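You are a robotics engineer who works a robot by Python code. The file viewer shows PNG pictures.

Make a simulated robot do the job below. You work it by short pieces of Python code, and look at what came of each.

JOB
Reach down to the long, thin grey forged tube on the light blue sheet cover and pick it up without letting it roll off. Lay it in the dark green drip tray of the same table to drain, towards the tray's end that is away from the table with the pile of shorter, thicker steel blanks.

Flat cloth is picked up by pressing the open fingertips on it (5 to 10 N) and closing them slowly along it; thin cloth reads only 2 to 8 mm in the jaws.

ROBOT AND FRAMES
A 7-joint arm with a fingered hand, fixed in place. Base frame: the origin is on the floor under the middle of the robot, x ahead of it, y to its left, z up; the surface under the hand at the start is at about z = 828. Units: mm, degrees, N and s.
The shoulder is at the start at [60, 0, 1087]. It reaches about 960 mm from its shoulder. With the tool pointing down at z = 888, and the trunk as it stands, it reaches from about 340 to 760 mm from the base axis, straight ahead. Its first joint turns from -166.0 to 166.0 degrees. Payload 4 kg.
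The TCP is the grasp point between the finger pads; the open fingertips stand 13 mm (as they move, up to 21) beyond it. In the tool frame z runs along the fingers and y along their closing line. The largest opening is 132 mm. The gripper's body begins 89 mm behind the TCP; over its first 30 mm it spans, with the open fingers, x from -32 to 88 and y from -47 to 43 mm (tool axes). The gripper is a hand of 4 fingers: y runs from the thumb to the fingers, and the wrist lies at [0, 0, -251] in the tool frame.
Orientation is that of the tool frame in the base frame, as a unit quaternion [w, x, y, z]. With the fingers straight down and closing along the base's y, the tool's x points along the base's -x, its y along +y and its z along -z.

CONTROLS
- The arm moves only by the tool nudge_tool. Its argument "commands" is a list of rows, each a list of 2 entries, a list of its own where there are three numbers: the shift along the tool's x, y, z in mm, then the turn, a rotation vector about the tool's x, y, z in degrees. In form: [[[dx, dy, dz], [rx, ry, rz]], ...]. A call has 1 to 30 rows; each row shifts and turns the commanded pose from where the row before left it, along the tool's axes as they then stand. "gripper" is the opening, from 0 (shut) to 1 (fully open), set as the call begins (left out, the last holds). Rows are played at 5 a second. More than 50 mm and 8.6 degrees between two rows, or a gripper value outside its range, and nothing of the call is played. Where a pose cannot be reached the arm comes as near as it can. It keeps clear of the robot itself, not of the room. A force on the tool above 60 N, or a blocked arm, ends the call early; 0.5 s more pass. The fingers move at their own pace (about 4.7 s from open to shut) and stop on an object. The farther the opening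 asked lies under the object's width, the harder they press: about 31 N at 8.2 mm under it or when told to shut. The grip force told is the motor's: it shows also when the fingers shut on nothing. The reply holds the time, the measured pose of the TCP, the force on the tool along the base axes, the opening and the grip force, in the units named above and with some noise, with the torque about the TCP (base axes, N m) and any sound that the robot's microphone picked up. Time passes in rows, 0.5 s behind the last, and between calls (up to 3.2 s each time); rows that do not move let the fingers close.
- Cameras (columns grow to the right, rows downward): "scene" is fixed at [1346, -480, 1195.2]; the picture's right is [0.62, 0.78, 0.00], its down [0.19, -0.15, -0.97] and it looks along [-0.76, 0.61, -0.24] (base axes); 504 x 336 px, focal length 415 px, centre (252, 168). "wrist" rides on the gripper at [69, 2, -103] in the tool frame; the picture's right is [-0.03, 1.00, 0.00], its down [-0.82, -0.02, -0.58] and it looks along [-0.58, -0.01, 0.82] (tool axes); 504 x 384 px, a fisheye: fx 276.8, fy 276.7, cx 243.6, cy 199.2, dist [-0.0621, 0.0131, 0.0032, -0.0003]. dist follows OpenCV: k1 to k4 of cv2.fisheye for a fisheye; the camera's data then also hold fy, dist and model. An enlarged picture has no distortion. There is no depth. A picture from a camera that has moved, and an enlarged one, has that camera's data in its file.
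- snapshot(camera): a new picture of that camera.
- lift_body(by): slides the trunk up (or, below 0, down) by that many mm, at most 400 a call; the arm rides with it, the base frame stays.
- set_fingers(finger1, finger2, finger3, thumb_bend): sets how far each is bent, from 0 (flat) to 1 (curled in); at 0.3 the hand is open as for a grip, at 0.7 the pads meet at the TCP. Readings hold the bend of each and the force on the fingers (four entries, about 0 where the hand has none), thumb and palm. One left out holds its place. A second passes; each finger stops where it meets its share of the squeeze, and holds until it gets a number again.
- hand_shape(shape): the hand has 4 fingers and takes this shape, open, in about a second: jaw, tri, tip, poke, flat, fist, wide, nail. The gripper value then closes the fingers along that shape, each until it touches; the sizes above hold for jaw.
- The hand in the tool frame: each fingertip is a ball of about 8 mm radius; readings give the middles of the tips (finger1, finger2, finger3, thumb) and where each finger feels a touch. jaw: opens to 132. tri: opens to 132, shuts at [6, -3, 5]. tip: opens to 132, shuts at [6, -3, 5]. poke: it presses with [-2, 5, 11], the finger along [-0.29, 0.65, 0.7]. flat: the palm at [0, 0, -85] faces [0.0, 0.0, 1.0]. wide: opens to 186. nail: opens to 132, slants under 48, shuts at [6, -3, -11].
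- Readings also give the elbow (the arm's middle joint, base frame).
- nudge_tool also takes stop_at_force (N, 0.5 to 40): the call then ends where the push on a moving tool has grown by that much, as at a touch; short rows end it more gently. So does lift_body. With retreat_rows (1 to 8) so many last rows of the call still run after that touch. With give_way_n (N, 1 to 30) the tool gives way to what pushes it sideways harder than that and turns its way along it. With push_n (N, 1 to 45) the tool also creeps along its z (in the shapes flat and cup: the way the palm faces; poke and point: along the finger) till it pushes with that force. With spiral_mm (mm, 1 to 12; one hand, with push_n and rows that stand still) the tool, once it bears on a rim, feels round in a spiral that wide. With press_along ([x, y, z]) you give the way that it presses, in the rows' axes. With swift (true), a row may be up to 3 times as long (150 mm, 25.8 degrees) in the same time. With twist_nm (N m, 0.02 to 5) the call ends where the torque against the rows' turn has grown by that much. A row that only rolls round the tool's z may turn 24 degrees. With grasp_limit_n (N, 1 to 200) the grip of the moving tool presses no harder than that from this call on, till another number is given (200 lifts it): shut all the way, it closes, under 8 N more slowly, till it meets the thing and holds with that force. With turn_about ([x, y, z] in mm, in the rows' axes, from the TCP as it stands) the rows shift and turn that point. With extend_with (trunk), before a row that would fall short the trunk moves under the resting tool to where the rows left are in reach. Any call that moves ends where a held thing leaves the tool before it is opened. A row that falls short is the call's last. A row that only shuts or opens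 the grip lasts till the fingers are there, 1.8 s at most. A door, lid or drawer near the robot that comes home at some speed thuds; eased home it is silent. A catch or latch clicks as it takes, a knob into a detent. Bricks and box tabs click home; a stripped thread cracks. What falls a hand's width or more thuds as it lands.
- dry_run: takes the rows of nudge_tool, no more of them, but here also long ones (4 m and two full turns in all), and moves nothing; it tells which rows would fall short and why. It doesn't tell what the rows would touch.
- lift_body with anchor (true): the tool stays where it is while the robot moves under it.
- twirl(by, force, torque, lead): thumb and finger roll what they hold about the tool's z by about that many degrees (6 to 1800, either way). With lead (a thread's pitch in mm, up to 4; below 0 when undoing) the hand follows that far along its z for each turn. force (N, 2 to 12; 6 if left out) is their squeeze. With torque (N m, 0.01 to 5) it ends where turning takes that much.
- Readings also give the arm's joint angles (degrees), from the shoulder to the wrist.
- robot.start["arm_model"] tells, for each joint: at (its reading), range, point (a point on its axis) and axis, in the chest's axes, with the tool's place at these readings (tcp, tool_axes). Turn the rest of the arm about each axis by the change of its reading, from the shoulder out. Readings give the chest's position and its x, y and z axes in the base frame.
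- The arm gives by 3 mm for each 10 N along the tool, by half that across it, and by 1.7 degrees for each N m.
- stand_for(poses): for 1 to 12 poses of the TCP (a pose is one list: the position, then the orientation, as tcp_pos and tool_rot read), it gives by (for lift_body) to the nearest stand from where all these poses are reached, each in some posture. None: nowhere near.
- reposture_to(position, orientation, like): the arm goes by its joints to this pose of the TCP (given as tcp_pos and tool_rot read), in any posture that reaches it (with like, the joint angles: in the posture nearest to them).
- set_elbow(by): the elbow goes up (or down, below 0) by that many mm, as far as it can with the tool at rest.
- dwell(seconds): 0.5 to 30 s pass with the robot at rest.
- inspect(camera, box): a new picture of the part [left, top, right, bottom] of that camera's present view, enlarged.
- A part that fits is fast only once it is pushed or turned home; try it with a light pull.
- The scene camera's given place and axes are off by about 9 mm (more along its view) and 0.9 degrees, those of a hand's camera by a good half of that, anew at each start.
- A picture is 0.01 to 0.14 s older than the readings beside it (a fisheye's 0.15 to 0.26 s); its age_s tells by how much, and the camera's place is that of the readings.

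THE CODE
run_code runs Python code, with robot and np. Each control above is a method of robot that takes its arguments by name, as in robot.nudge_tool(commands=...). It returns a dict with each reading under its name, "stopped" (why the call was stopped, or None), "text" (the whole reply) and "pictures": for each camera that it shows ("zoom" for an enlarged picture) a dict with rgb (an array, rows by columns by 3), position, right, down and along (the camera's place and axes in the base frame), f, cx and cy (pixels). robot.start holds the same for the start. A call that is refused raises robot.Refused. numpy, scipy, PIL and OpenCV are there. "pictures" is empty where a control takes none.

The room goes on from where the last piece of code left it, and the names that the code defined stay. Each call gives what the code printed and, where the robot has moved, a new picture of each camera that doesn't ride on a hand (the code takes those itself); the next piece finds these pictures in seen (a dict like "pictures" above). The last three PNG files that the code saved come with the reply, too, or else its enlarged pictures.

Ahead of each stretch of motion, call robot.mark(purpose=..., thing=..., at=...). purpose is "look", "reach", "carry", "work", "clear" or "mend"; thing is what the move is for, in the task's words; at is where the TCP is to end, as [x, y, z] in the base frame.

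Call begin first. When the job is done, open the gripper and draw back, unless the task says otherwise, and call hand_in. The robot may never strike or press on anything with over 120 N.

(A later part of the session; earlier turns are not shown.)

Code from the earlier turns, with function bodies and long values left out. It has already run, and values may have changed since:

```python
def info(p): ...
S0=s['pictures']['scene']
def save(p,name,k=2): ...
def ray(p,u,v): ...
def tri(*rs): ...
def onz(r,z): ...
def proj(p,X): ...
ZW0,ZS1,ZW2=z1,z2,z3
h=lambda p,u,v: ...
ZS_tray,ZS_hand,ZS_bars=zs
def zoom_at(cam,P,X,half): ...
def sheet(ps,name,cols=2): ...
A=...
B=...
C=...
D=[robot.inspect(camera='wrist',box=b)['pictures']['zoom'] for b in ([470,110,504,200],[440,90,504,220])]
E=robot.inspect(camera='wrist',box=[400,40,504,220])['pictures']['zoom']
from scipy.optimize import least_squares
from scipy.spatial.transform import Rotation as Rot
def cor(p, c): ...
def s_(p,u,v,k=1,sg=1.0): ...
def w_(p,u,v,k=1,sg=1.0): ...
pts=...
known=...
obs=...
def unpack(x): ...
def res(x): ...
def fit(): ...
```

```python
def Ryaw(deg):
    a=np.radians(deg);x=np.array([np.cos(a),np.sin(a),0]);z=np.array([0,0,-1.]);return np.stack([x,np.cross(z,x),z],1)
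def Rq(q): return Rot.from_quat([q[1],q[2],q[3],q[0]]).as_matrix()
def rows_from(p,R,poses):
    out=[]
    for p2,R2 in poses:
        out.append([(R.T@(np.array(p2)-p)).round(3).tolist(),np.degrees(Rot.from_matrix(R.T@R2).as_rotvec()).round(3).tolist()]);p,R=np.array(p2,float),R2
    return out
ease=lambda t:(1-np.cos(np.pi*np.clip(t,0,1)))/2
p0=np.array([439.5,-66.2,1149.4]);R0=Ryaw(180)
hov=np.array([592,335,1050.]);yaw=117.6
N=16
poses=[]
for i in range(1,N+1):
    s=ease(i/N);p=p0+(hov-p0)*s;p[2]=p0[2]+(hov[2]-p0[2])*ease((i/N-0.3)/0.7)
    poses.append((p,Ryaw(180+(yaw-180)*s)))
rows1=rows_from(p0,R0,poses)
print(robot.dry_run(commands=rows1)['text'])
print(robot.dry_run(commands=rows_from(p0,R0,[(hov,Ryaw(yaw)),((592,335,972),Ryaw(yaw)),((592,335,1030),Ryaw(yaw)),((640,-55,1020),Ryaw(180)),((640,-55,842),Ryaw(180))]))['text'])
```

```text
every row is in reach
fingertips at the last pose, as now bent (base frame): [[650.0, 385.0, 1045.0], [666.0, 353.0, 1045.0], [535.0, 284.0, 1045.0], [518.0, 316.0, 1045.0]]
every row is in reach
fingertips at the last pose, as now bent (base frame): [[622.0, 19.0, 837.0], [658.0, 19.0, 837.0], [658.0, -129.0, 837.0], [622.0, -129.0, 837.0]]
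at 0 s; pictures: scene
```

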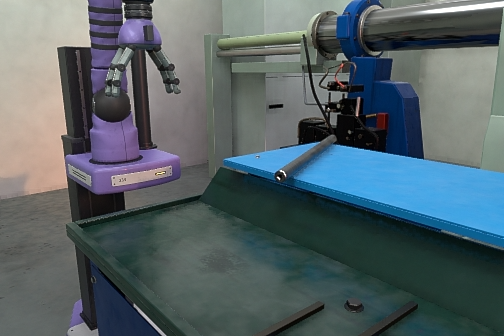

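```python
robot.mark(purpose='reach',thing='long, thin grey forged tube',at=[592,335,972])
r=robot.nudge_tool(commands=rows1,gripper=0.42)
print(r['text'])
cp,cR=poses[-1]
W1=robot.snapshot(camera='wrist')['pictures']['wrist'];save(W1,'w1.png')
S1z=robot.inspect(camera='scene',box=[250,90,385,185])['pictures']['zoom'];save(S1z,'s1z.png')
r1=r
```

```text
time: 3.7
tcp_pos: [591.7, 334.7, 1050.2]
tool_rot: [-0.001, 0.516, 0.857, -0.002]
force: [-0.6, -0.1, -1.0]
torque: [0.0, -0.02, -0.03]
width: 55.7
gripper_force: 0.1
shape: jaw
bend: [0.53, 0.53, 0.53, 0.53]
finger forces: [0.1, 0.0, 0.0, 0.1, 0.0, 0.1]
fingertips: [[18.0, 35.1, 4.7], [-18.7, 35.0, 4.4], [-18.1, -35.8, 5.9], [17.9, -35.9, 5.4]]
joint angles: [-29.6, 47.2, 5.9, 51.2, -4.3, 81.9, 6.3]
elbow: [315.9, 150.6, 1313.6]
joints allow a turn about the tool's z of: [180.0, -190.0]
trunk travel left (down, up): [-532.0, 58.0]
chest position: [0.7, -0.7, 1086.4]
chest axes: [[1.0, 0.0, -0.0002], [0.0, 1.0, -0.0001], [0.0002, 0.0001, 1.0]]
at 4 s; pictures: scene, w1.png, s1z.png
```

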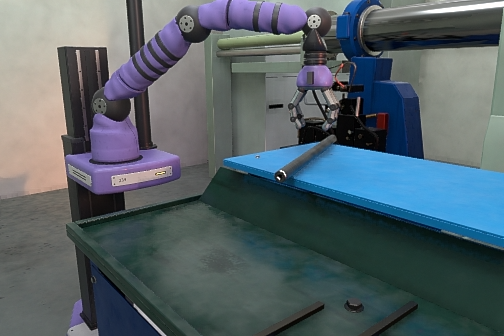

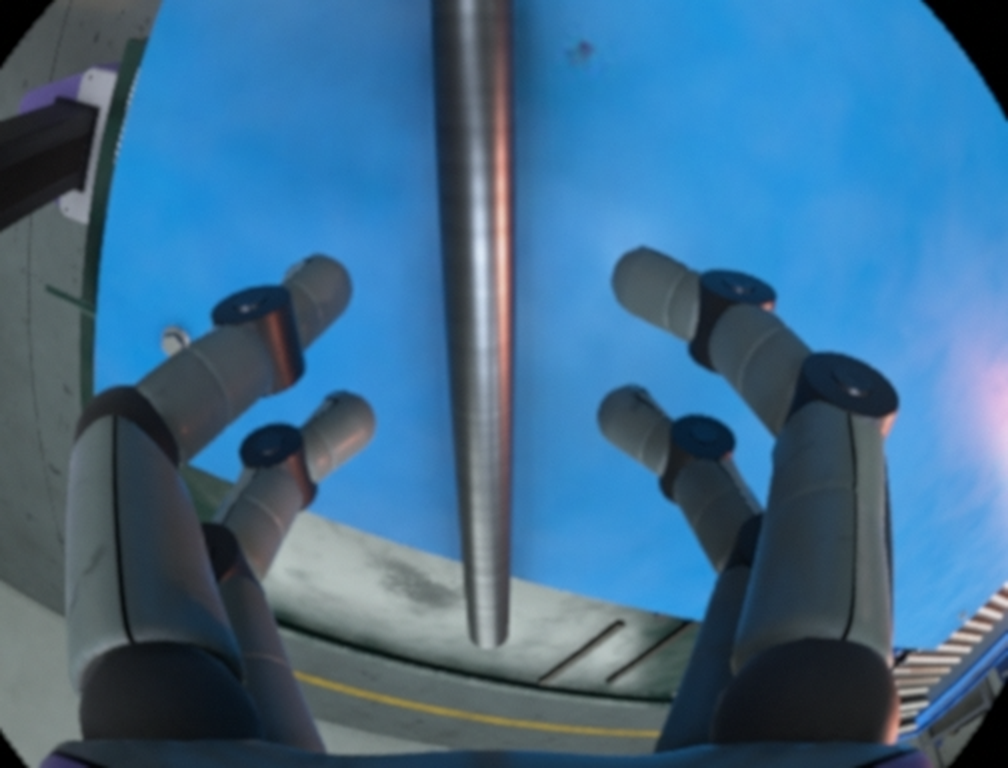

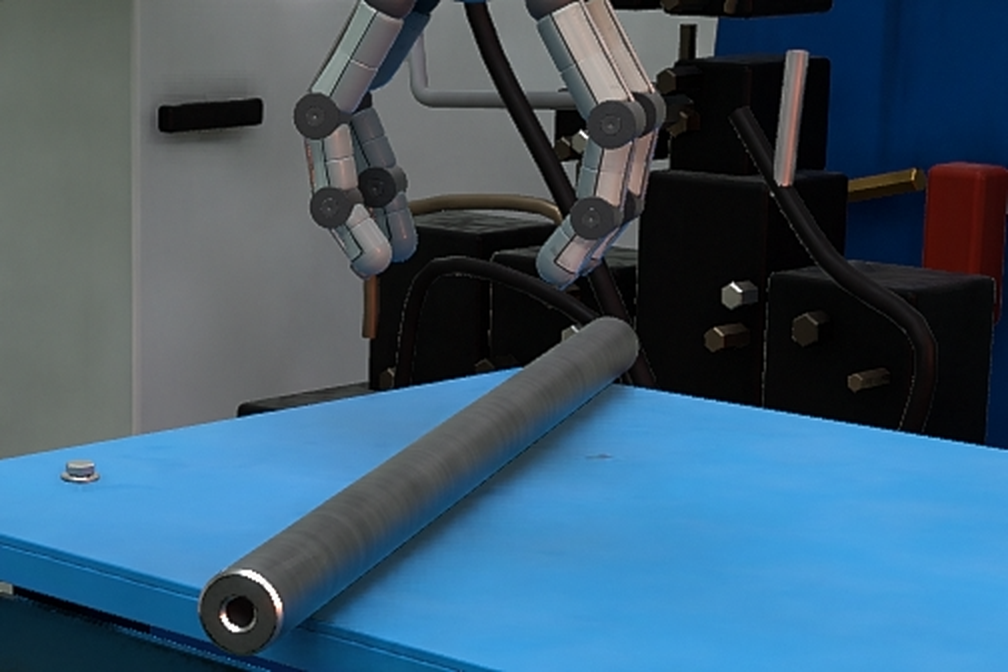

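```python
F=[robot.inspect(camera='wrist',box=b)['pictures']['zoom'] for b in ([210,285,330,350],[55,140,125,200],[200,0,310,70],[130,115,350,235])]
sheet(F,'a.png')
G=robot.inspect(camera='scene',box=[275,105,359,161])['pictures']['zoom'];save(G,'b.png')
```

```text
at 4 s; pictures: a.png, b.png
```

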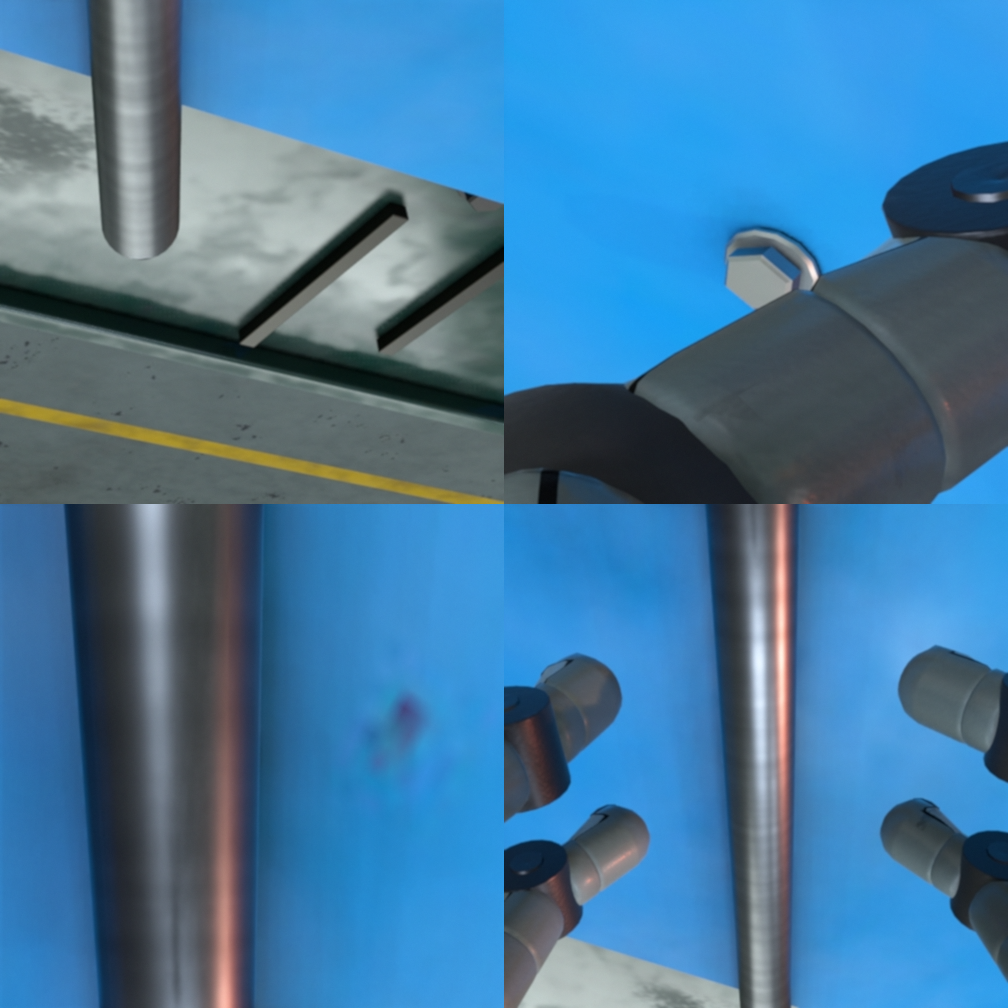

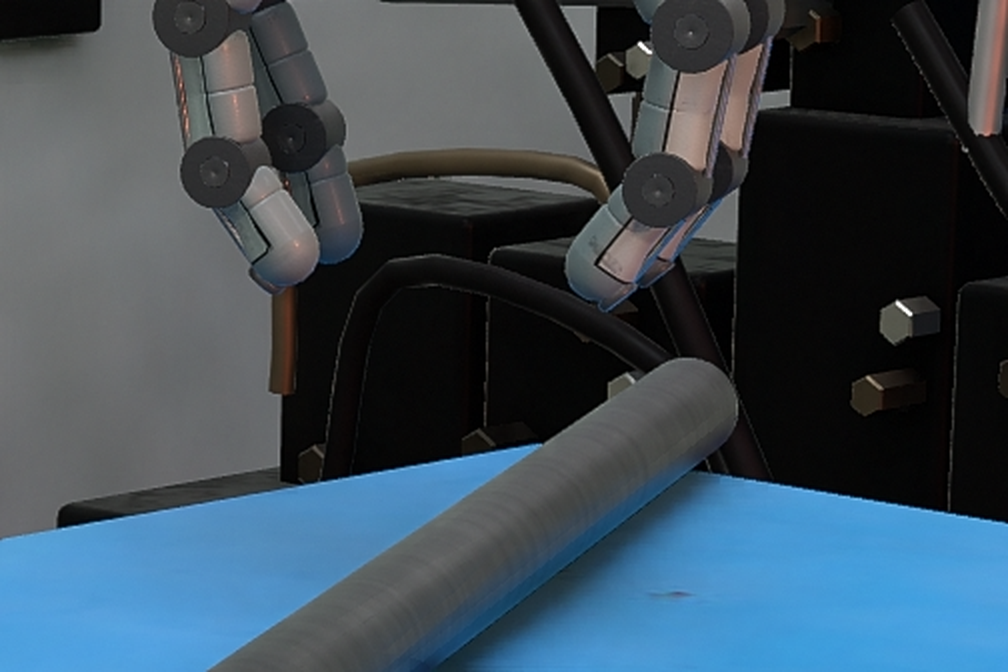

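```python
T1=np.array(r1['tcp_pos']);RR1=Rq(r1['tool_rot'])
tips=[T1+RR1@np.array(t) for t in [[18,35.2,4.6],[-18,35.2,4.6],[-18,-35.8,5.5],[18,-35.8,5.5]]]
known+= [(tips[0],[w_(F[3],427,181,1,3)]),(tips[1],[s_(G,600,267,2,1.5),w_(F[3],405,329,1,3)]),(tips[2],[s_(G,286,253,2,1.5),w_(F[3],118,334,1,3)]),(tips[3],[s_(G,330,231,2,1.5),w_(F[3],86,188,1,3)])]
pts['bolt'].append(w_(F[1],256,281,1,3))
pts['b1a'].append(w_(F[0],394,215));pts['b1b'].append(w_(F[0],408,219))
pts['spot']=[s_(G,679,595,2,1.5),w_(F[2],407,211,1,4)]
obs['sil']+=[w_(F[0],92,80),w_(F[0],182,110),w_(F[0],101,220),w_(F[0],180,220),w_(F[2],66,6,1,2),w_(F[2],262,6,1,2),w_(F[2],101,495,1,2),w_(F[2],256,495,1,2)]
obs['near'].append(w_(F[0],141,229,1,2.5))
obs['front']+=[w_(F[0],0,48),w_(F[0],500,203)]
X=fit()
```

```text
cs [-7.34 -2.49  3.51  0.16  0.5   0.74] cw [-1.41  2.55  1.63 -0.7   0.55  0.05]
corner [433.32 151.49 955.53] 0.09099622272212848 391.32332430791246 r 13.565263588258638
ends [710.27 104.46 969.09] [473.39 556.86 969.09] mid [591.83 330.66 969.09] L 510.657797765352 dir 117.63688399520052
sd [0.65 1.01 0.45 0.15 1.99 0.11 0.56 0.98 1.99 3.44]
res [-1.  -0.4  0.5  0.3  0.8  1.2 -0.4  0.7  0.5 -2.   1.6  0.1  0.2 -0.4 -0.5  0.  -0.2 -0.3 -0.2 -0.1  0.2  0.  -0.6 -0.2  0.6  0.   0.1 -0.  -0.1  0.1 -0.2
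 -0.1 -0.3  0.2  0.8 -0.3  0.6  1.  -0.2  0.1  0.3  0.3 -0.1  0.1  0.1  0.1  0.4 -0.5 -0.4 -0.4  0.3 -0.1 -0.3 -0.1 -0.4 -0.   0.2  0.   0.2 -0.1 -0.1 -0.1
  0.5 -0.1 -0.4  0.   1.8  0.2  0.9 -0.3  1.2  0.6  1.2 -0.7 -0.2  0.5 -0.1 -0.7  2.2  0.2  0.8  0.2  0.6  1.5 -0.2 -1.1  0.3 -1.  -1.7 -0.3 -2.2 -1.3 -1.1
  0.1 -1.8  1.3 -2.3  0.3  3.7  0.4  0.9 -0.3 -2.7 -0.6 -0.1 -3.2  0.3  0.4  0.   1.  -0.2  0.1 -0.  -0.4  0.4 -0.1  0.2  0.2  0.5 -0.4 -0.   0.2 -0.1 -0.2
 -0.7 -0.8  0.2 -0.   0.2  0.7  0.2  0.1 -0.2 -0.3 -0.4  0.8 -0.  -0.1  0.2  0.  -1.   0.8  1.  -0.5]
bolt [482.81 232.69 961.82]
tcorner [ 340.65 -242.64  841.37]
notch [ 340.71 -223.19  841.18]
b1a [947.47 -31.33 836.72]
b1b [958.35 -31.74 836.94]
tbolt [985.3    7.49 838.98]
b2a [1039.99   79.77  836.79]
b2b [1051.82   79.64  836.93]
led [174.98  92.4  876.81]
scr1 [168.97 -55.05 867.74]
scr2 [169.2  129.97 867.94]
spot [590.37 414.87 955.39]
at 4 s; pictures: none, as the robot has not moved
```

```python
g=np.array([591.9,331.2])
zsq=[1040,1025,1010,995,985,980,976.5,974,972.5,971.5,970.5,969.7]
poses=[(np.r_[cp[:2]+(g-cp[:2])*min(1,(1050-z)/50),z],Ryaw(117.6)) for z in zsq]
r=robot.nudge_tool(commands=rows_from(cp,cR,poses),stop_at_force=4)
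print(r['text'])
W2=robot.snapshot(camera='wrist')['pictures']['wrist'];save(W2,'w1.png')
save(robot.inspect(camera='scene',box=[268,125,352,181])['pictures']['zoom'],'s1z.png')
```

```text
time: 8.0
tcp_pos: [592.0, 331.4, 968.4]
tool_rot: [-0.001, 0.516, 0.857, 0.0]
force: [-0.5, 0.2, 0.3]
torque: [-0.03, 0.01, -0.02]
width: 55.7
gripper_force: 0.1
shape: jaw
bend: [0.53, 0.53, 0.53, 0.53]
finger forces: [0.0, 0.4, 0.0, 0.1, 0.1, 0.0]
fingertips: [[18.0, 35.1, 4.7], [-18.2, 35.6, 5.1], [-18.1, -35.8, 5.9], [17.9, -35.9, 5.4]]
touch: [-, [-19.3, 36.0, 13.8], -, -]
joint angles: [-29.1, 49.2, 5.7, 61.3, -4.5, 69.7, 6.4]
elbow: [324.1, 149.4, 1302.7]
joints allow a turn about the tool's z of: [190.0, -200.0]
trunk travel left (down, up): [-532.0, 58.0]
chest position: [0.7, -0.7, 1086.4]
chest axes: [[1.0, 0.0, -0.0002], [0.0, 1.0, -0.0001], [0.0002, 0.0001, 1.0]]
at 8 s; pictures: scene, w1.png, s1z.png
```

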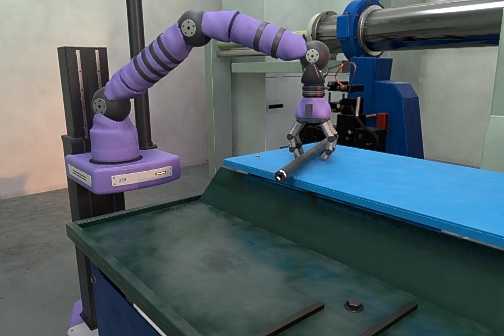

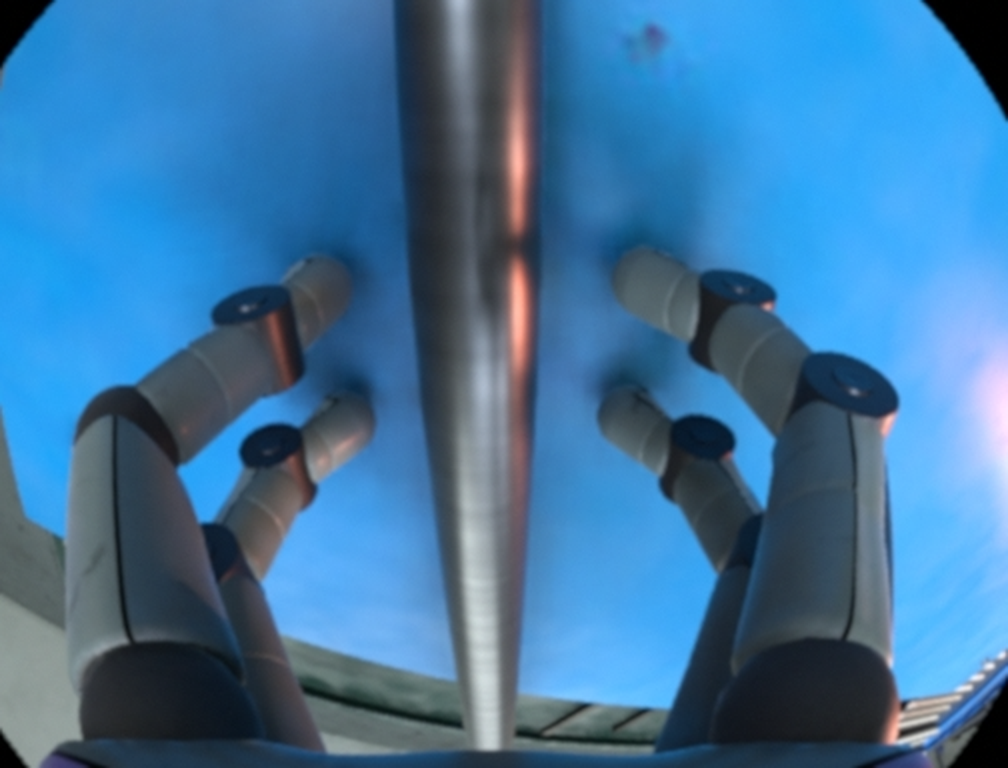

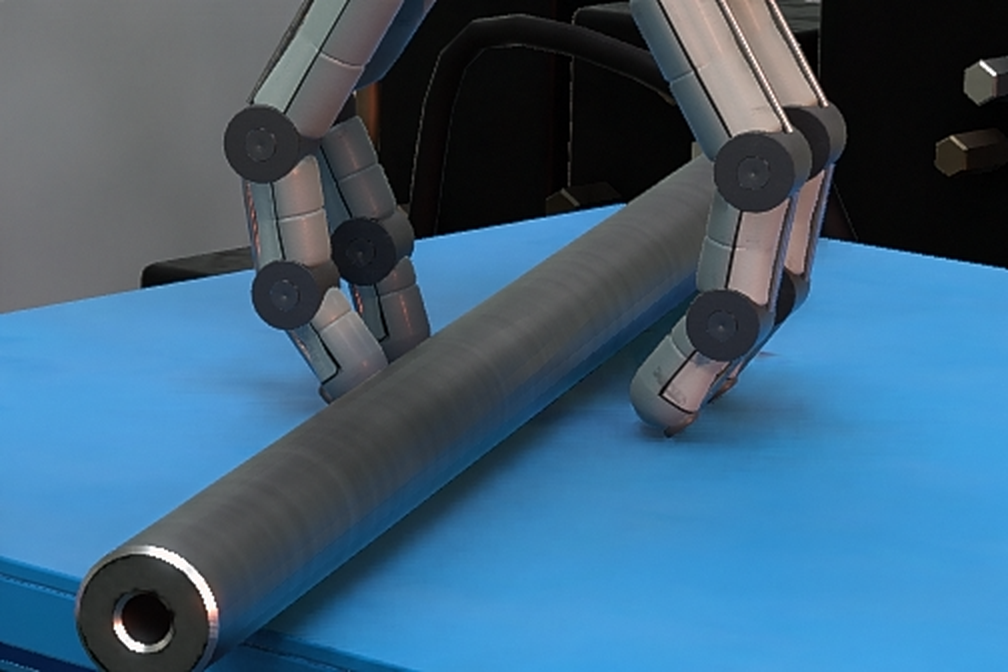

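```python
cp,cR=poses[-1]
r=robot.nudge_tool(commands=[[[0,0,0],[0,0,0]]],gripper=0)
print(r['text'])
W3=robot.snapshot(camera='wrist')['pictures']['wrist'];save(W3,'w1.png')
save(robot.inspect(camera='scene',box=[268,125,352,181])['pictures']['zoom'],'s1z.png')
```

```text
time: 10.2
tcp_pos: [592.1, 330.8, 967.8]
tool_rot: [-0.001, 0.516, 0.857, -0.002]
force: [-2.3, -0.7, -0.6]
mean force: [-0.47, -0.27, 0.66]
torque: [-0.05, -0.01, 0.03]
width: 22.5
gripper_force: 31.1
shape: jaw
bend: [0.65, 0.65, 0.64, 0.63]
finger forces: [32.0, 31.5, 31.6, 0.0, 31.9, 0.0]
fingertips: [[17.8, 16.8, 3.7], [-18.1, 16.6, 3.3], [-18.0, -17.6, 3.9], [17.9, -18.1, 4.4]]
touch: [[17.7, 13.4, 4.0], [-17.7, 12.8, 4.3], [-17.4, -13.7, 4.3], [17.9, -13.6, 3.7]]
joint angles: [-29.1, 49.3, 5.6, 61.3, -4.6, 69.8, 6.5]
elbow: [320.9, 150.1, 1301.1]
joints allow a turn about the tool's z of: [190.0, -200.0]
trunk travel left (down, up): [-532.0, 58.0]
chest position: [0.7, -0.7, 1086.4]
chest axes: [[1.0, 0.0, -0.0002], [0.0, 1.0, -0.0001], [0.0002, 0.0001, 1.0]]
at 10 s; pictures: scene, w1.png, s1z.png
```

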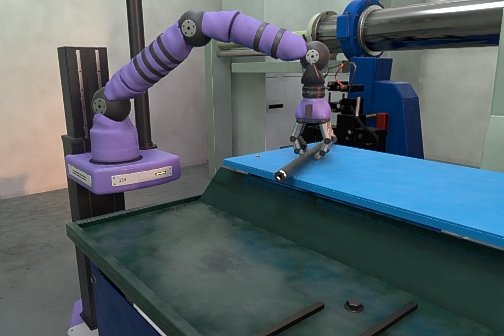

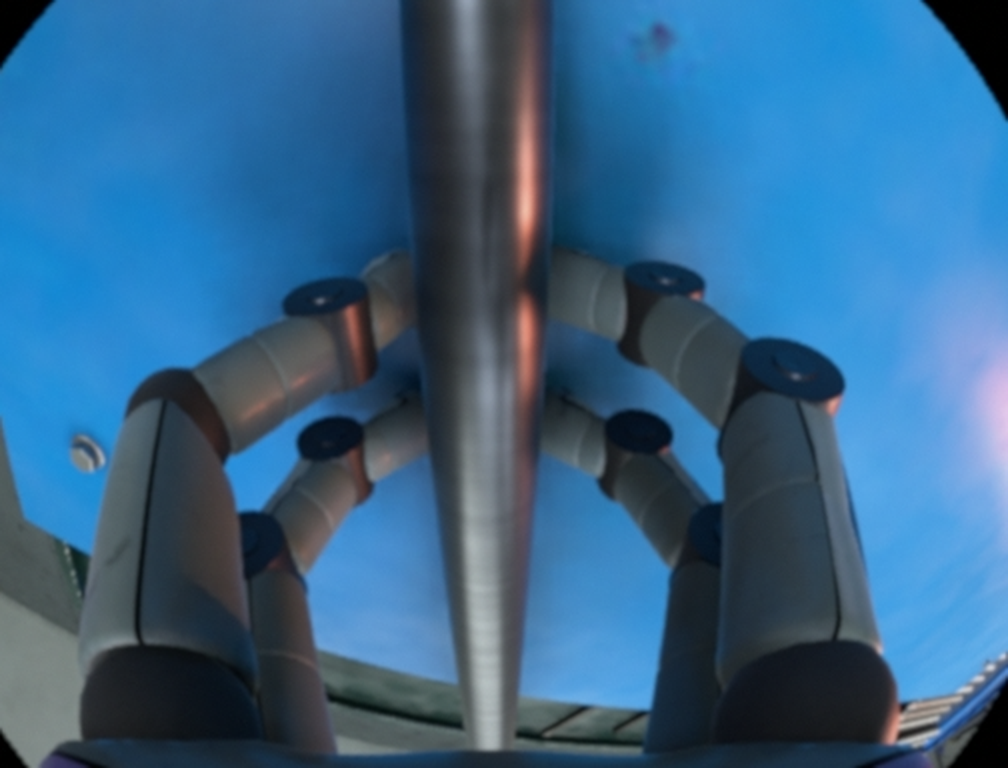

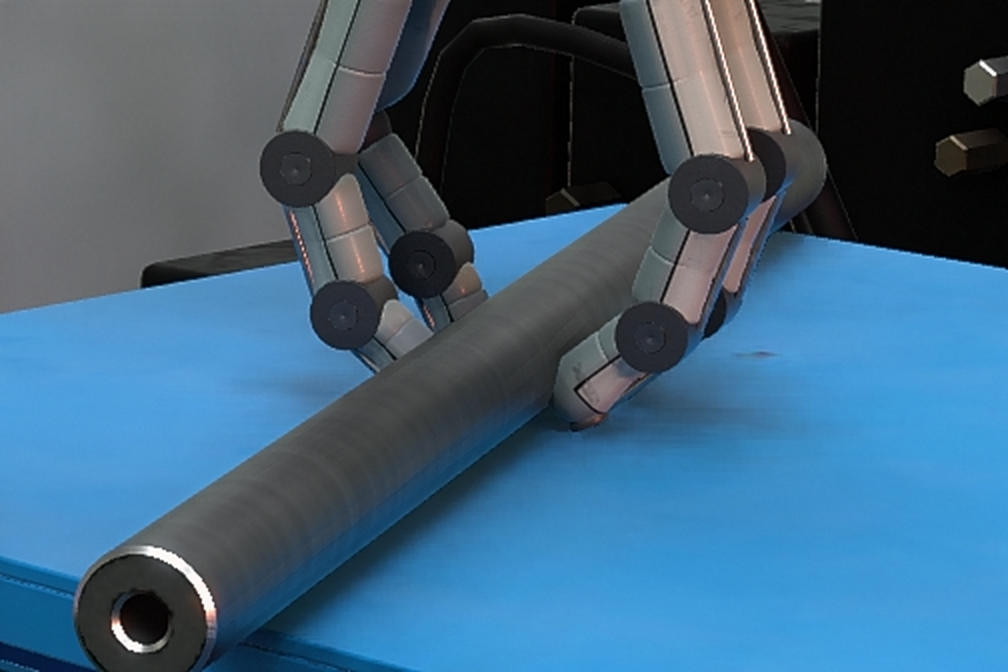

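```python
robot.mark(purpose='carry',thing='long, thin grey forged tube',at=[640,-55,842])
poses=[(np.r_[g,z],Ryaw(117.6)) for z in [972,976,981,988,996,1003,1008,1010]]
r=robot.nudge_tool(commands=rows_from(cp,cR,poses))
print(r['text']);cp,cR=poses[-1]
W4=robot.snapshot(camera='wrist')['pictures']['wrist'];save(W4,'w1.png')
S4=robot.inspect(camera='scene',box=[262,115,358,179])['pictures']['zoom'];save(S4,'s1z.png')
r4=r
```

```text
time: 12.8
tcp_pos: [591.8, 330.5, 1010.5]
tool_rot: [-0.002, 0.516, 0.857, -0.002]
force: [0.5, -0.2, -19.6]
torque: [0.04, 0.01, 0.02]
width: 22.4
gripper_force: 31.1
shape: jaw
bend: [0.65, 0.65, 0.64, 0.63]
finger forces: [27.3, 27.6, 27.3, 0.0, 27.8, 0.0]
fingertips: [[17.8, 16.8, 3.7], [-18.1, 16.6, 3.3], [-18.0, -17.6, 3.9], [18.1, -16.9, 2.9]]
touch: [[18.0, 13.5, 2.9], [-18.5, 12.9, 2.6], [-18.4, -13.2, 2.8], [17.9, -12.6, 2.9]]
joint angles: [-29.1, 47.3, 5.8, 57.5, -4.3, 75.4, 6.3]
elbow: [319.1, 148.6, 1311.9]
joints allow a turn about the tool's z of: [180.0, -200.0]
trunk travel left (down, up): [-532.0, 58.0]
chest position: [1.4, 0.5, 1087.5]
chest axes: [[1.0, 0.0, -0.0014], [0.0, 1.0, -0.0007], [0.0014, 0.0007, 1.0]]
at 13 s; pictures: scene, w1.png, s1z.png
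```

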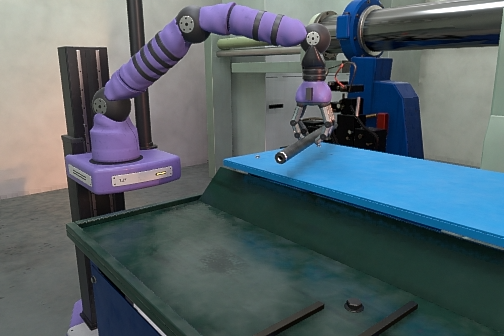

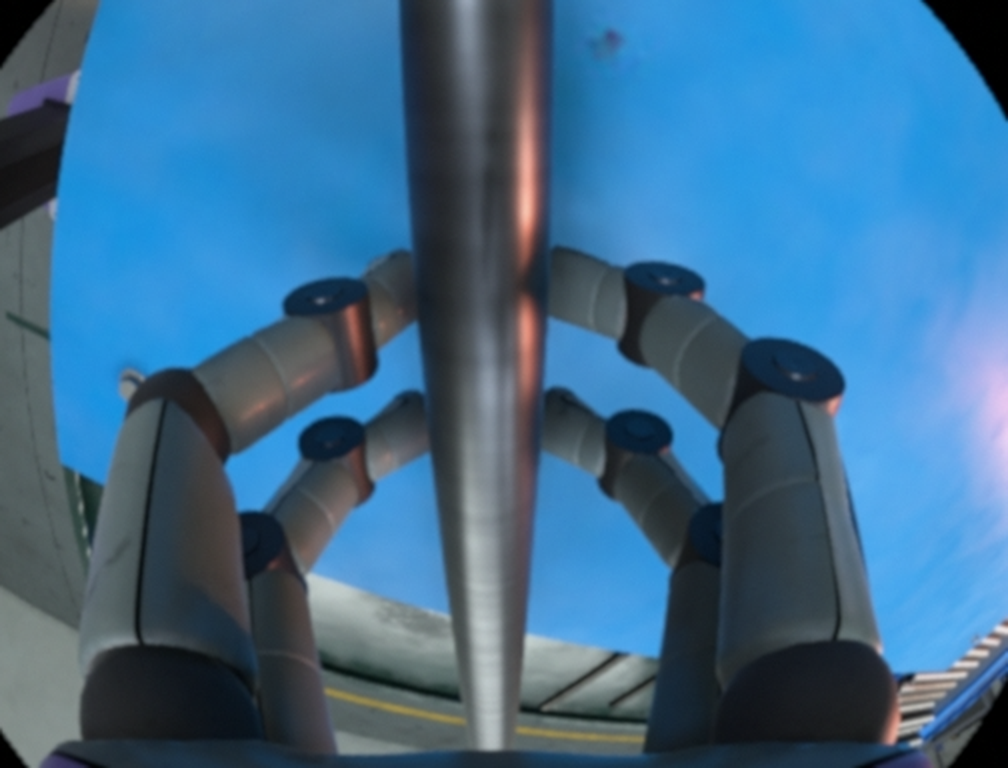

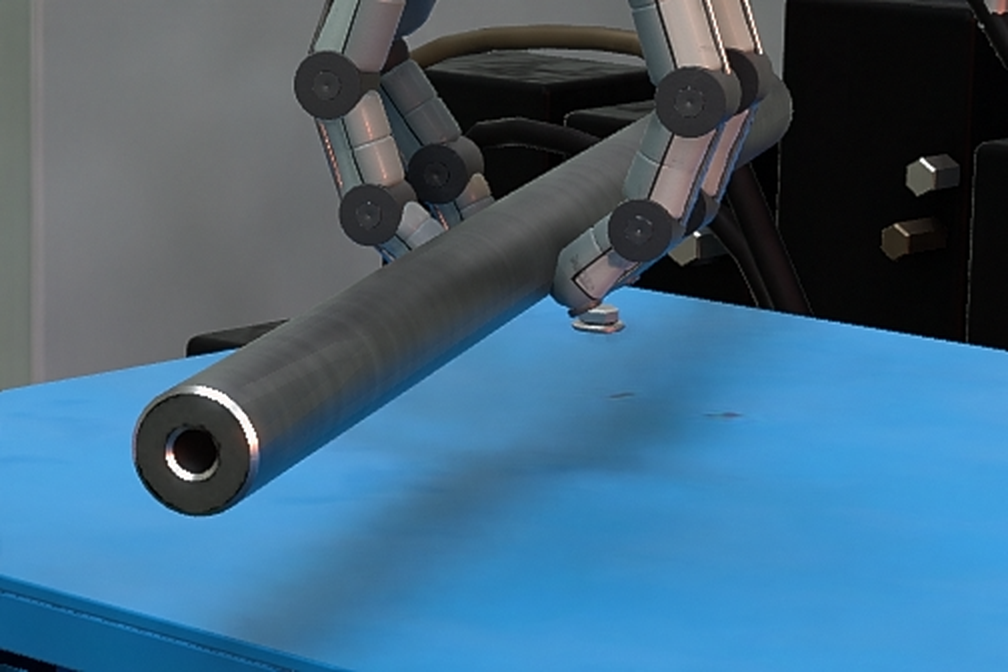

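```python
cs,cw=X[:6],X[6:12]
print('rim inner',onz(ray(cor(A[3],cw),496,264),841),onz(ray(cor(A[3],cw),320,266),841),onz(ray(cor(C[3],cw),50,270),841))
print('floor corner',onz(h(cor(ZS_tray,cs),716,243),826))
print('slope foot',onz(h(cor(ZS_bars,cs),0,82),826),onz(h(cor(ZS_bars,cs),1000,518),826),onz(ray(cor(B[1],cw),336,500),826),onz(ray(cor(C[3],cw),104,272),826))
print('far end',onz(h(cor(ZW0,cw),175,478),841))
pl=np.array([640,-55.]);N=27
poses=[]
for i in range(1,N+1):
    s=ease(i/20);z=1010+(862-1010)*ease((i-14)/13)
    yw=117.6+(180-117.6)*s
    poses.append((np.r_[g+(pl-g)*s,z],Ryaw(yw)))
    p,R=poses[-1]
    if i%2: print(i,p,p+255*R[:,0],p-255*R[:,0])
rows2=rows_from(cp,cR,poses)
print(robot.dry_run(commands=rows2)['text'])
```

```text
rim inner [ 359.9 -147.8  841. ] [ 359.1 -222.1  841. ] [359.5  77.  841. ]
floor corner [358.1 116.4 826. ]
slope foot [552.8 114.5 826. ] [1066.5  116.4  826. ] [1339.4  115.4  826. ] [360.5 113.2 826. ]
far end [1395.8 -241.9  841. ]
1 [ 592.2   328.82 1010.  ] [ 472.54  554.01 1010.  ] [ 711.85  103.64 1010.  ]
3 [ 594.52  310.15 1010.  ] [ 463.18  528.73 1010.  ] [ 725.86   91.58 1010.  ]
5 [ 598.94  274.64 1010.  ] [ 446.41  478.99 1010.  ] [ 751.48   70.29 1010.  ]
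7 [ 605.03  225.77 1010.  ] [ 425.87  407.22 1010.  ] [ 784.19   44.31 1010.  ]
9 [ 612.19  168.31 1010.  ] [ 406.1   318.48 1010.  ] [ 818.28   18.13 1010.  ]
11 [ 619.71  107.89 1010.  ] [ 391.15  220.95 1010.  ] [ 848.28   -5.17 1010.  ]
13 [ 626.87   50.43 1010.  ] [ 383.06  125.14 1010.  ] [ 870.68  -24.27 1010.  ]
15 [ 632.96    1.56 1007.85] [ 381.19   42.06 1007.85] [ 884.72  -38.94 1007.85]
17 [637.38 -33.95 991.39] [382.83 -18.83 991.39] [891.93 -49.08 991.39]
19 [639.7  -52.62 962.24] [384.71 -50.91 962.24] [894.7  -54.33 962.24]
21 [640.   -55.   927.08] [385.   -55.   927.08] [895.   -55.   927.08]
23 [640.   -55.   893.96] [385.   -55.   893.96] [895.   -55.   893.96]
25 [640.   -55.   870.48] [385.   -55.   870.48] [895.   -55.   870.48]
27 [640. -55. 862.] [385. -55. 862.] [895. -55. 862.]
every row is in reach
fingertips at the last pose, as now bent (base frame): [[622.0, -38.0, 858.0], [658.0, -38.0, 858.0], [658.0, -73.0, 858.0], [622.0, -72.0, 858.0]]
at 13 s; pictures: scene
```

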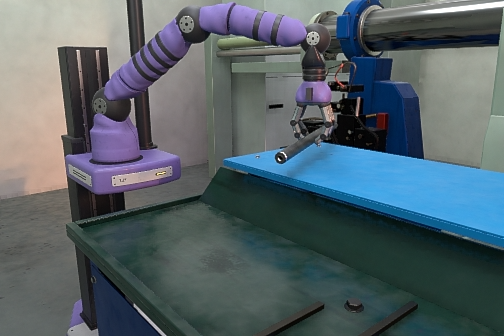

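```python
r=robot.nudge_tool(commands=rows2)
print(r['text']);cp,cR=poses[-1];r5=r
W5=robot.snapshot(camera='wrist')['pictures']['wrist'];save(W5,'w1.png')
S5=robot.inspect(camera='scene',box=[110,180,330,326])['pictures']['zoom'];save(S5,'s1z.png')
```

```text
time: 19.1
tcp_pos: [639.6, -55.4, 863.6]
tool_rot: [-0.001, 0.0, 1.0, -0.002]
force: [-0.2, 0.6, -20.2]
torque: [0.02, 0.01, -0.02]
width: 22.1
gripper_force: 30.8
shape: jaw
bend: [0.65, 0.65, 0.65, 0.63]
finger forces: [27.8, 27.6, 27.3, 0.0, 28.0, 0.0]
fingertips: [[17.8, 16.8, 3.7], [-18.1, 16.6, 3.3], [-18.6, -18.1, 4.7], [18.1, -16.9, 2.9]]
touch: [[18.1, 12.8, 2.8], [-18.3, 13.0, 3.1], [-18.2, -12.9, 2.8], [17.8, -12.4, 3.5]]
joint angles: [14.3, 50.3, 14.7, 80.7, -14.8, 50.9, -85.3]
elbow: [359.8, -67.2, 1295.4]
joints allow a turn about the tool's z of: [300.0, -110.0]
trunk travel left (down, up): [-532.0, 58.0]
chest position: [0.8, 0.3, 1087.6]
chest axes: [[1.0, 0.0, -0.0015], [0.0, 1.0, 0.0001], [0.0015, -0.0001, 1.0]]
at 19 s; pictures: scene, w1.png, s1z.png
```

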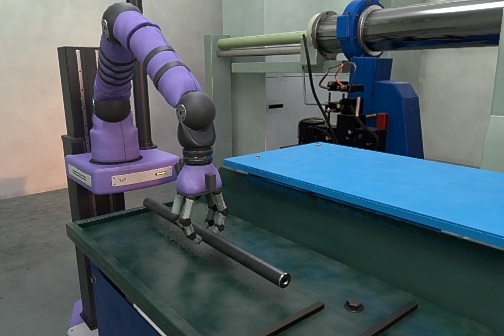

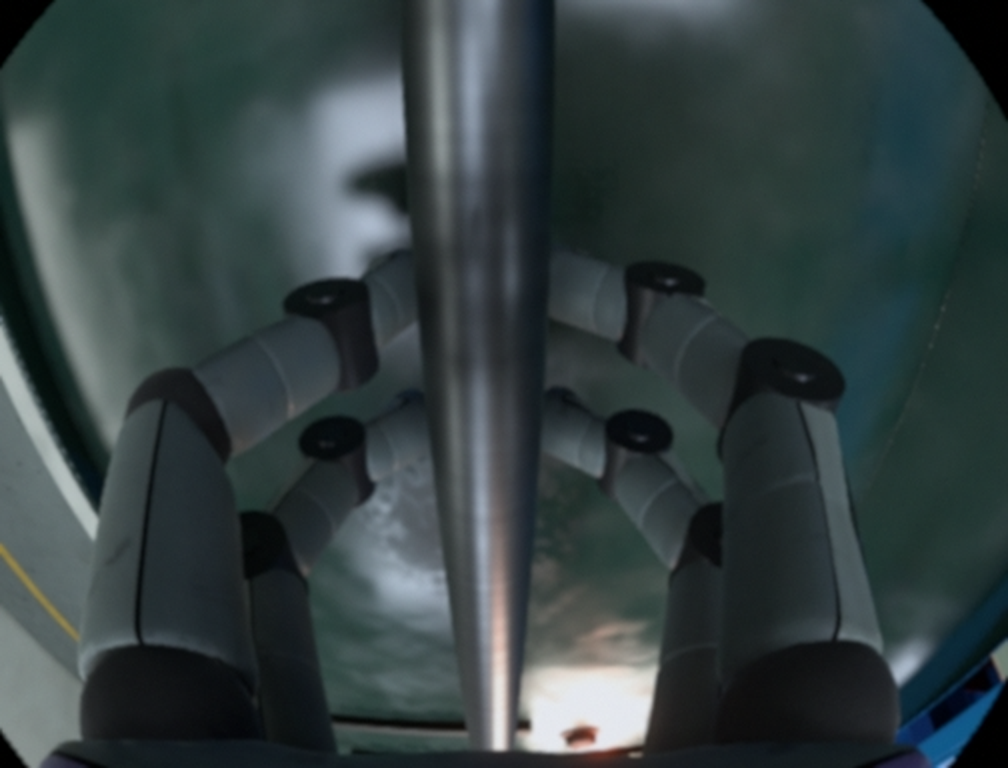

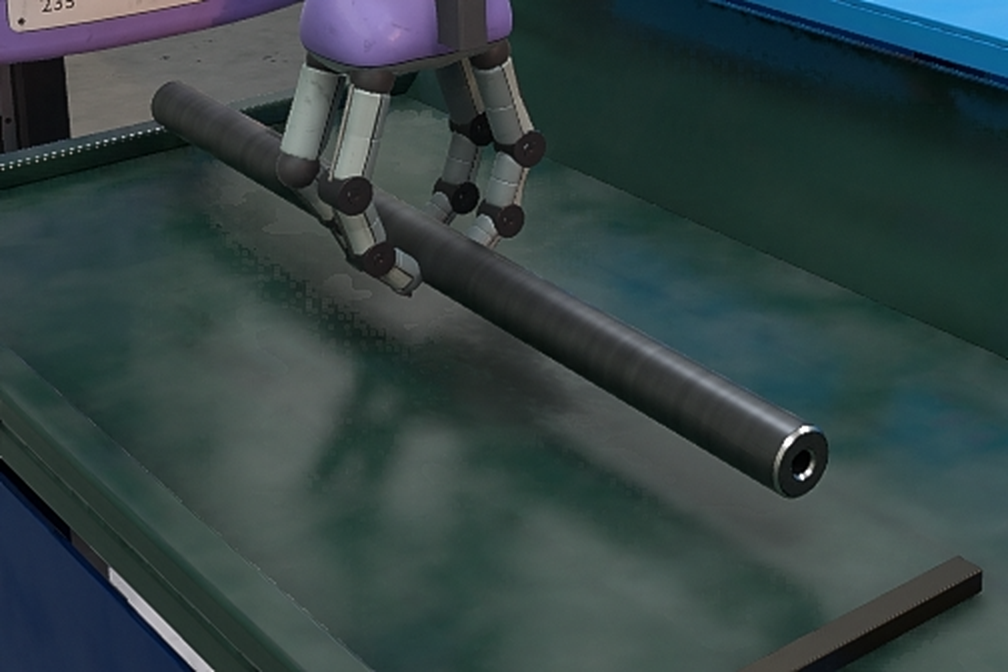

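```python
def ony(r,y):
    o,d=r;return (o+d*(y-o[1])/d[1]).round(1)
c5=cor(S5,cs)
print(onz(h(c5,173,104),863.5),onz(h(c5,803,462),863.5),ony(h(c5,173,104),-55.4),ony(h(c5,803,462),-55.4))
```

```text
[382.4 -51.6 863.5] [900.8 -61.3 863.5] [390.8 -55.4 866.4] [894.7 -55.4 858.9]
at 19 s; pictures: none, as the robot has not moved
```

```python
zsq=[857,852,848,845.5,843.5,842,840.7,839.5,838.3,837.1,836,835,834,833,832]
poses=[(np.r_[pl,z],Ryaw(180)) for z in zsq]
r=robot.nudge_tool(commands=rows_from(cp,cR,poses),stop_at_force=15)
print(r['text']);r6=r
W6=robot.snapshot(camera='wrist')['pictures']['wrist'];save(W6,'w1.png')
S6=robot.inspect(camera='scene',box=[110,180,330,326])['pictures']['zoom'];save(S6,'s1z.png')
```

```text
time: 22.4
tcp_pos: [640.3, -55.8, 841.5]
tool_rot: [0.001, 0.001, 1.0, -0.002]
force: [0.1, -2.2, -15.9]
torque: [0.01, -0.05, -0.03]
width: 21.9
gripper_force: 31.0
shape: jaw
bend: [0.65, 0.65, 0.65, 0.63]
finger forces: [28.5, 29.5, 29.0, 0.0, 28.4, 0.0]
fingertips: [[17.8, 16.8, 3.7], [-18.1, 16.6, 3.3], [-18.6, -18.1, 4.7], [18.1, -16.9, 2.9]]
touch: [[18.4, 12.8, 2.4], [-17.7, 13.5, 4.1], [-18.4, -13.8, 4.3], [17.4, -13.6, 3.3]]
joint angles: [14.1, 52.2, 14.3, 81.1, -15.4, 48.5, -84.9]
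elbow: [366.2, -67.6, 1283.5]
joints allow a turn about the tool's z of: [300.0, -110.0]
trunk travel left (down, up): [-533.0, 57.0]
chest position: [0.5, 0.2, 1087.5]
chest axes: [[1.0, 0.0, -0.0012], [0.0, 1.0, 0.0002], [0.0012, -0.0002, 1.0]]
stopped in row 14: the force on the tool changed by as much as was asked; the commanded pose now lies on the row's line, as far along as the tool got
at 22 s; pictures: scene, w1.png, s1z.png
```

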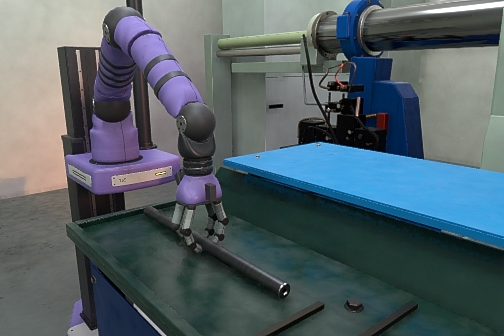

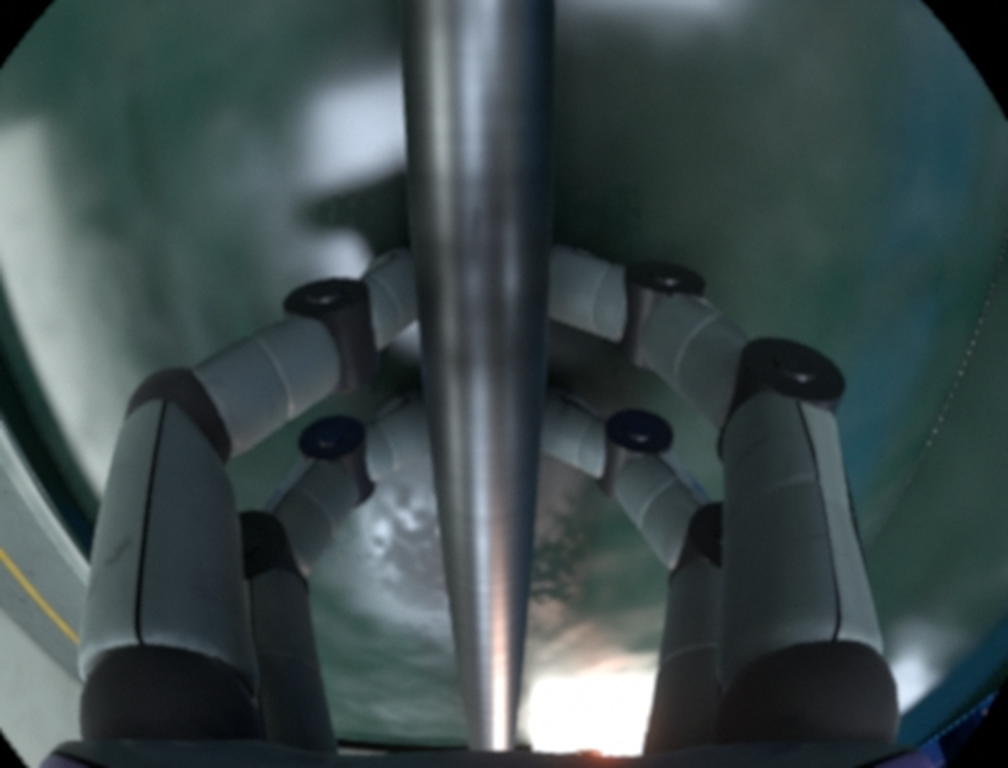

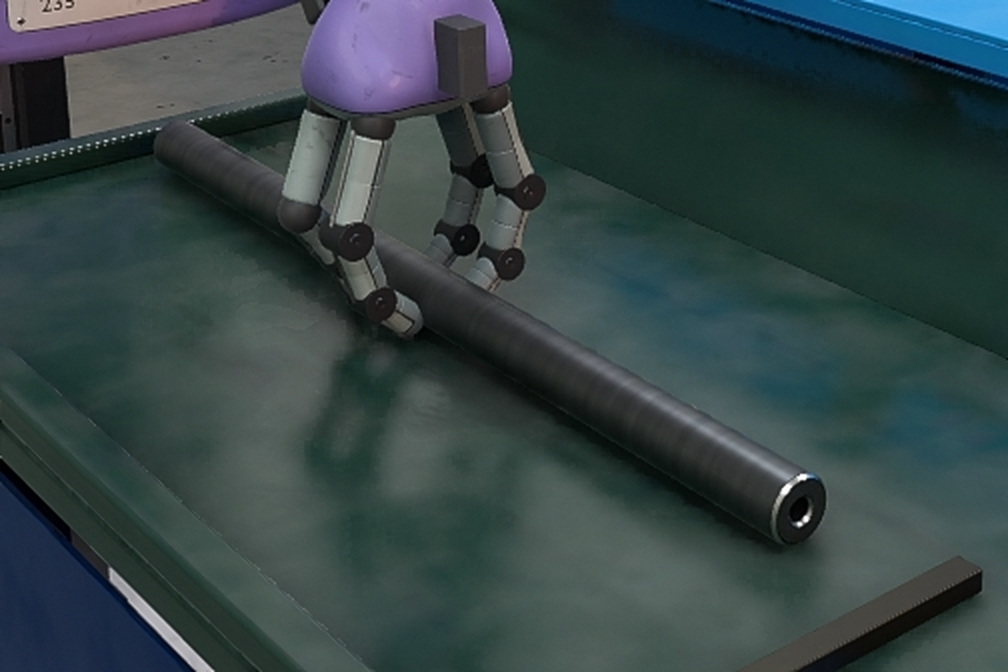

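```python
robot.mark(purpose='clear',thing='long, thin grey forged tube',at=[640,-55,1010])
r=robot.nudge_tool(commands=[[[0,0,0],[0,0,0]]],gripper=0.38)
print(r['text'])
W7=robot.snapshot(camera='wrist')['pictures']['wrist'];save(W7,'w1.png')
S7=robot.inspect(camera='scene',box=[110,180,330,326])['pictures']['zoom'];save(S7,'s1z.png')
```

```text
time: 24.7
tcp_pos: [638.0, -55.5, 842.3]
tool_rot: [0.001, 0.001, 1.0, -0.001]
force: [-0.7, -0.3, 3.4]
mean force: [-0.29, 0.05, -2.24]
torque: [0.07, -0.05, 0.03]
width: 49.7
gripper_force: 0.2
shape: jaw
bend: [0.55, 0.55, 0.55, 0.55]
finger forces: [0.8, 2.6, 0.3, 0.1, 0.0, 0.1]
fingertips: [[18.7, 33.4, 4.8], [-18.0, 33.3, 5.7], [-17.9, -32.8, 4.5], [18.4, -33.7, 4.4]]
touch: [[19.6, 32.8, 13.9], [-17.6, 32.3, 14.4], -, -]
joint angles: [14.2, 52.2, 14.4, 81.0, -15.3, 48.5, -85.0]
elbow: [366.2, -67.6, 1283.5]
joints allow a turn about the tool's z of: [300.0, -110.0]
trunk travel left (down, up): [-532.0, 58.0]
chest position: [-1.5, -0.2, 1087.7]
chest axes: [[1.0, 0.0, 0.0], [0.0, 1.0, 0.0], [0.0, 0.0, 1.0]]
at 25 s; pictures: scene, w1.png, s1z.png
```

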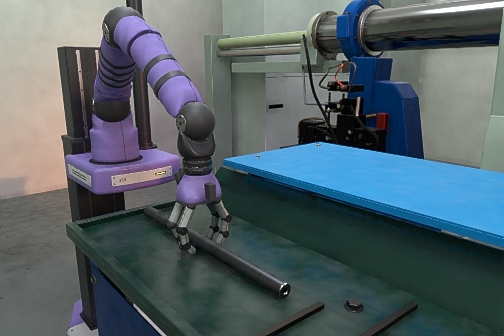

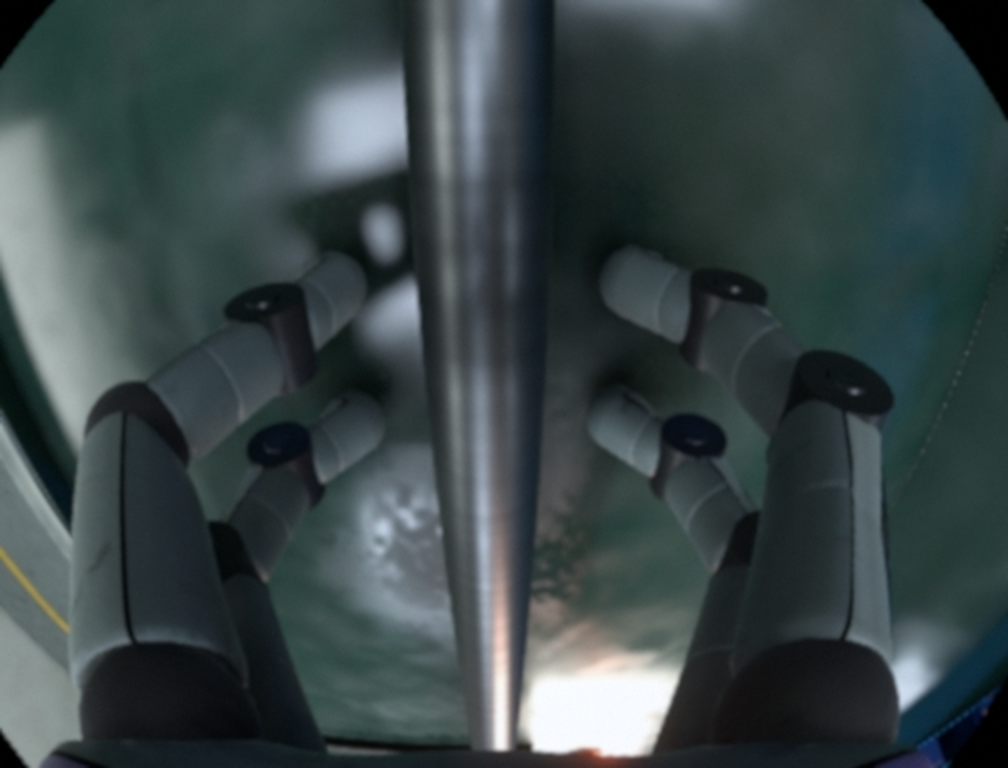

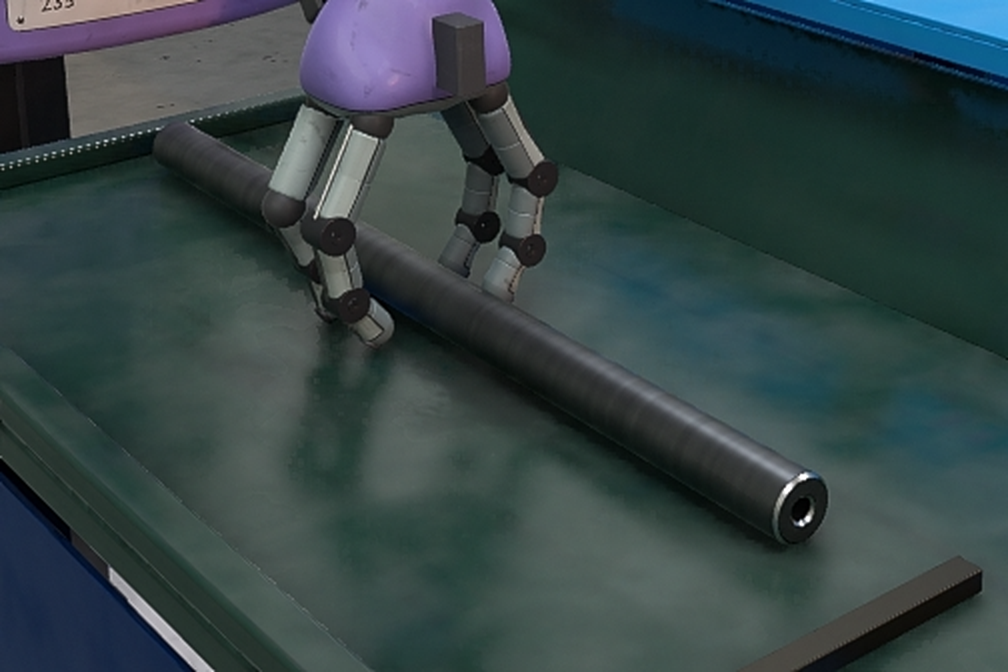

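```python
zz=[170*ease(i/12) for i in range(13)]
r=robot.nudge_tool(commands=[[[0,0,-float(d)],[0,0,0]] for d in np.diff(zz)],gripper=1)
print(r['text'])
W8=robot.snapshot(camera='wrist')['pictures']['wrist'];save(W8,'w1.png')
S8=robot.inspect(camera='scene',box=[110,180,330,326])['pictures']['zoom'];save(S8,'s1z.png')
```

```text
time: 27.6
tcp_pos: [640.4, -55.6, 1010.1]
tool_rot: [0.001, 0.001, 1.0, -0.002]
force: [0.5, 0.2, -0.6]
torque: [0.0, -0.02, -0.03]
width: 131.9
gripper_force: 0.0
shape: jaw
bend: [0.3, 0.3, 0.3, 0.3]
finger forces: [0.1, 0.0, 0.1, 0.0, 0.0, 0.0]
fingertips: [[17.9, 74.6, 4.7], [-17.7, 74.5, 5.0], [-18.2, -74.0, 5.0], [18.4, -73.2, 4.2]]
joint angles: [15.5, 40.0, 17.4, 73.1, -12.1, 68.7, -87.4]
elbow: [320.0, -62.2, 1347.8]
joints allow a turn about the tool's z of: [290.0, -100.0]
trunk travel left (down, up): [-532.0, 58.0]
chest position: [-1.2, -0.2, 1087.7]
chest axes: [[1.0, 0.0, -0.0003], [0.0, 1.0, 0.0], [0.0003, 0.0, 1.0]]
at 28 s; pictures: scene, w1.png, s1z.png
```

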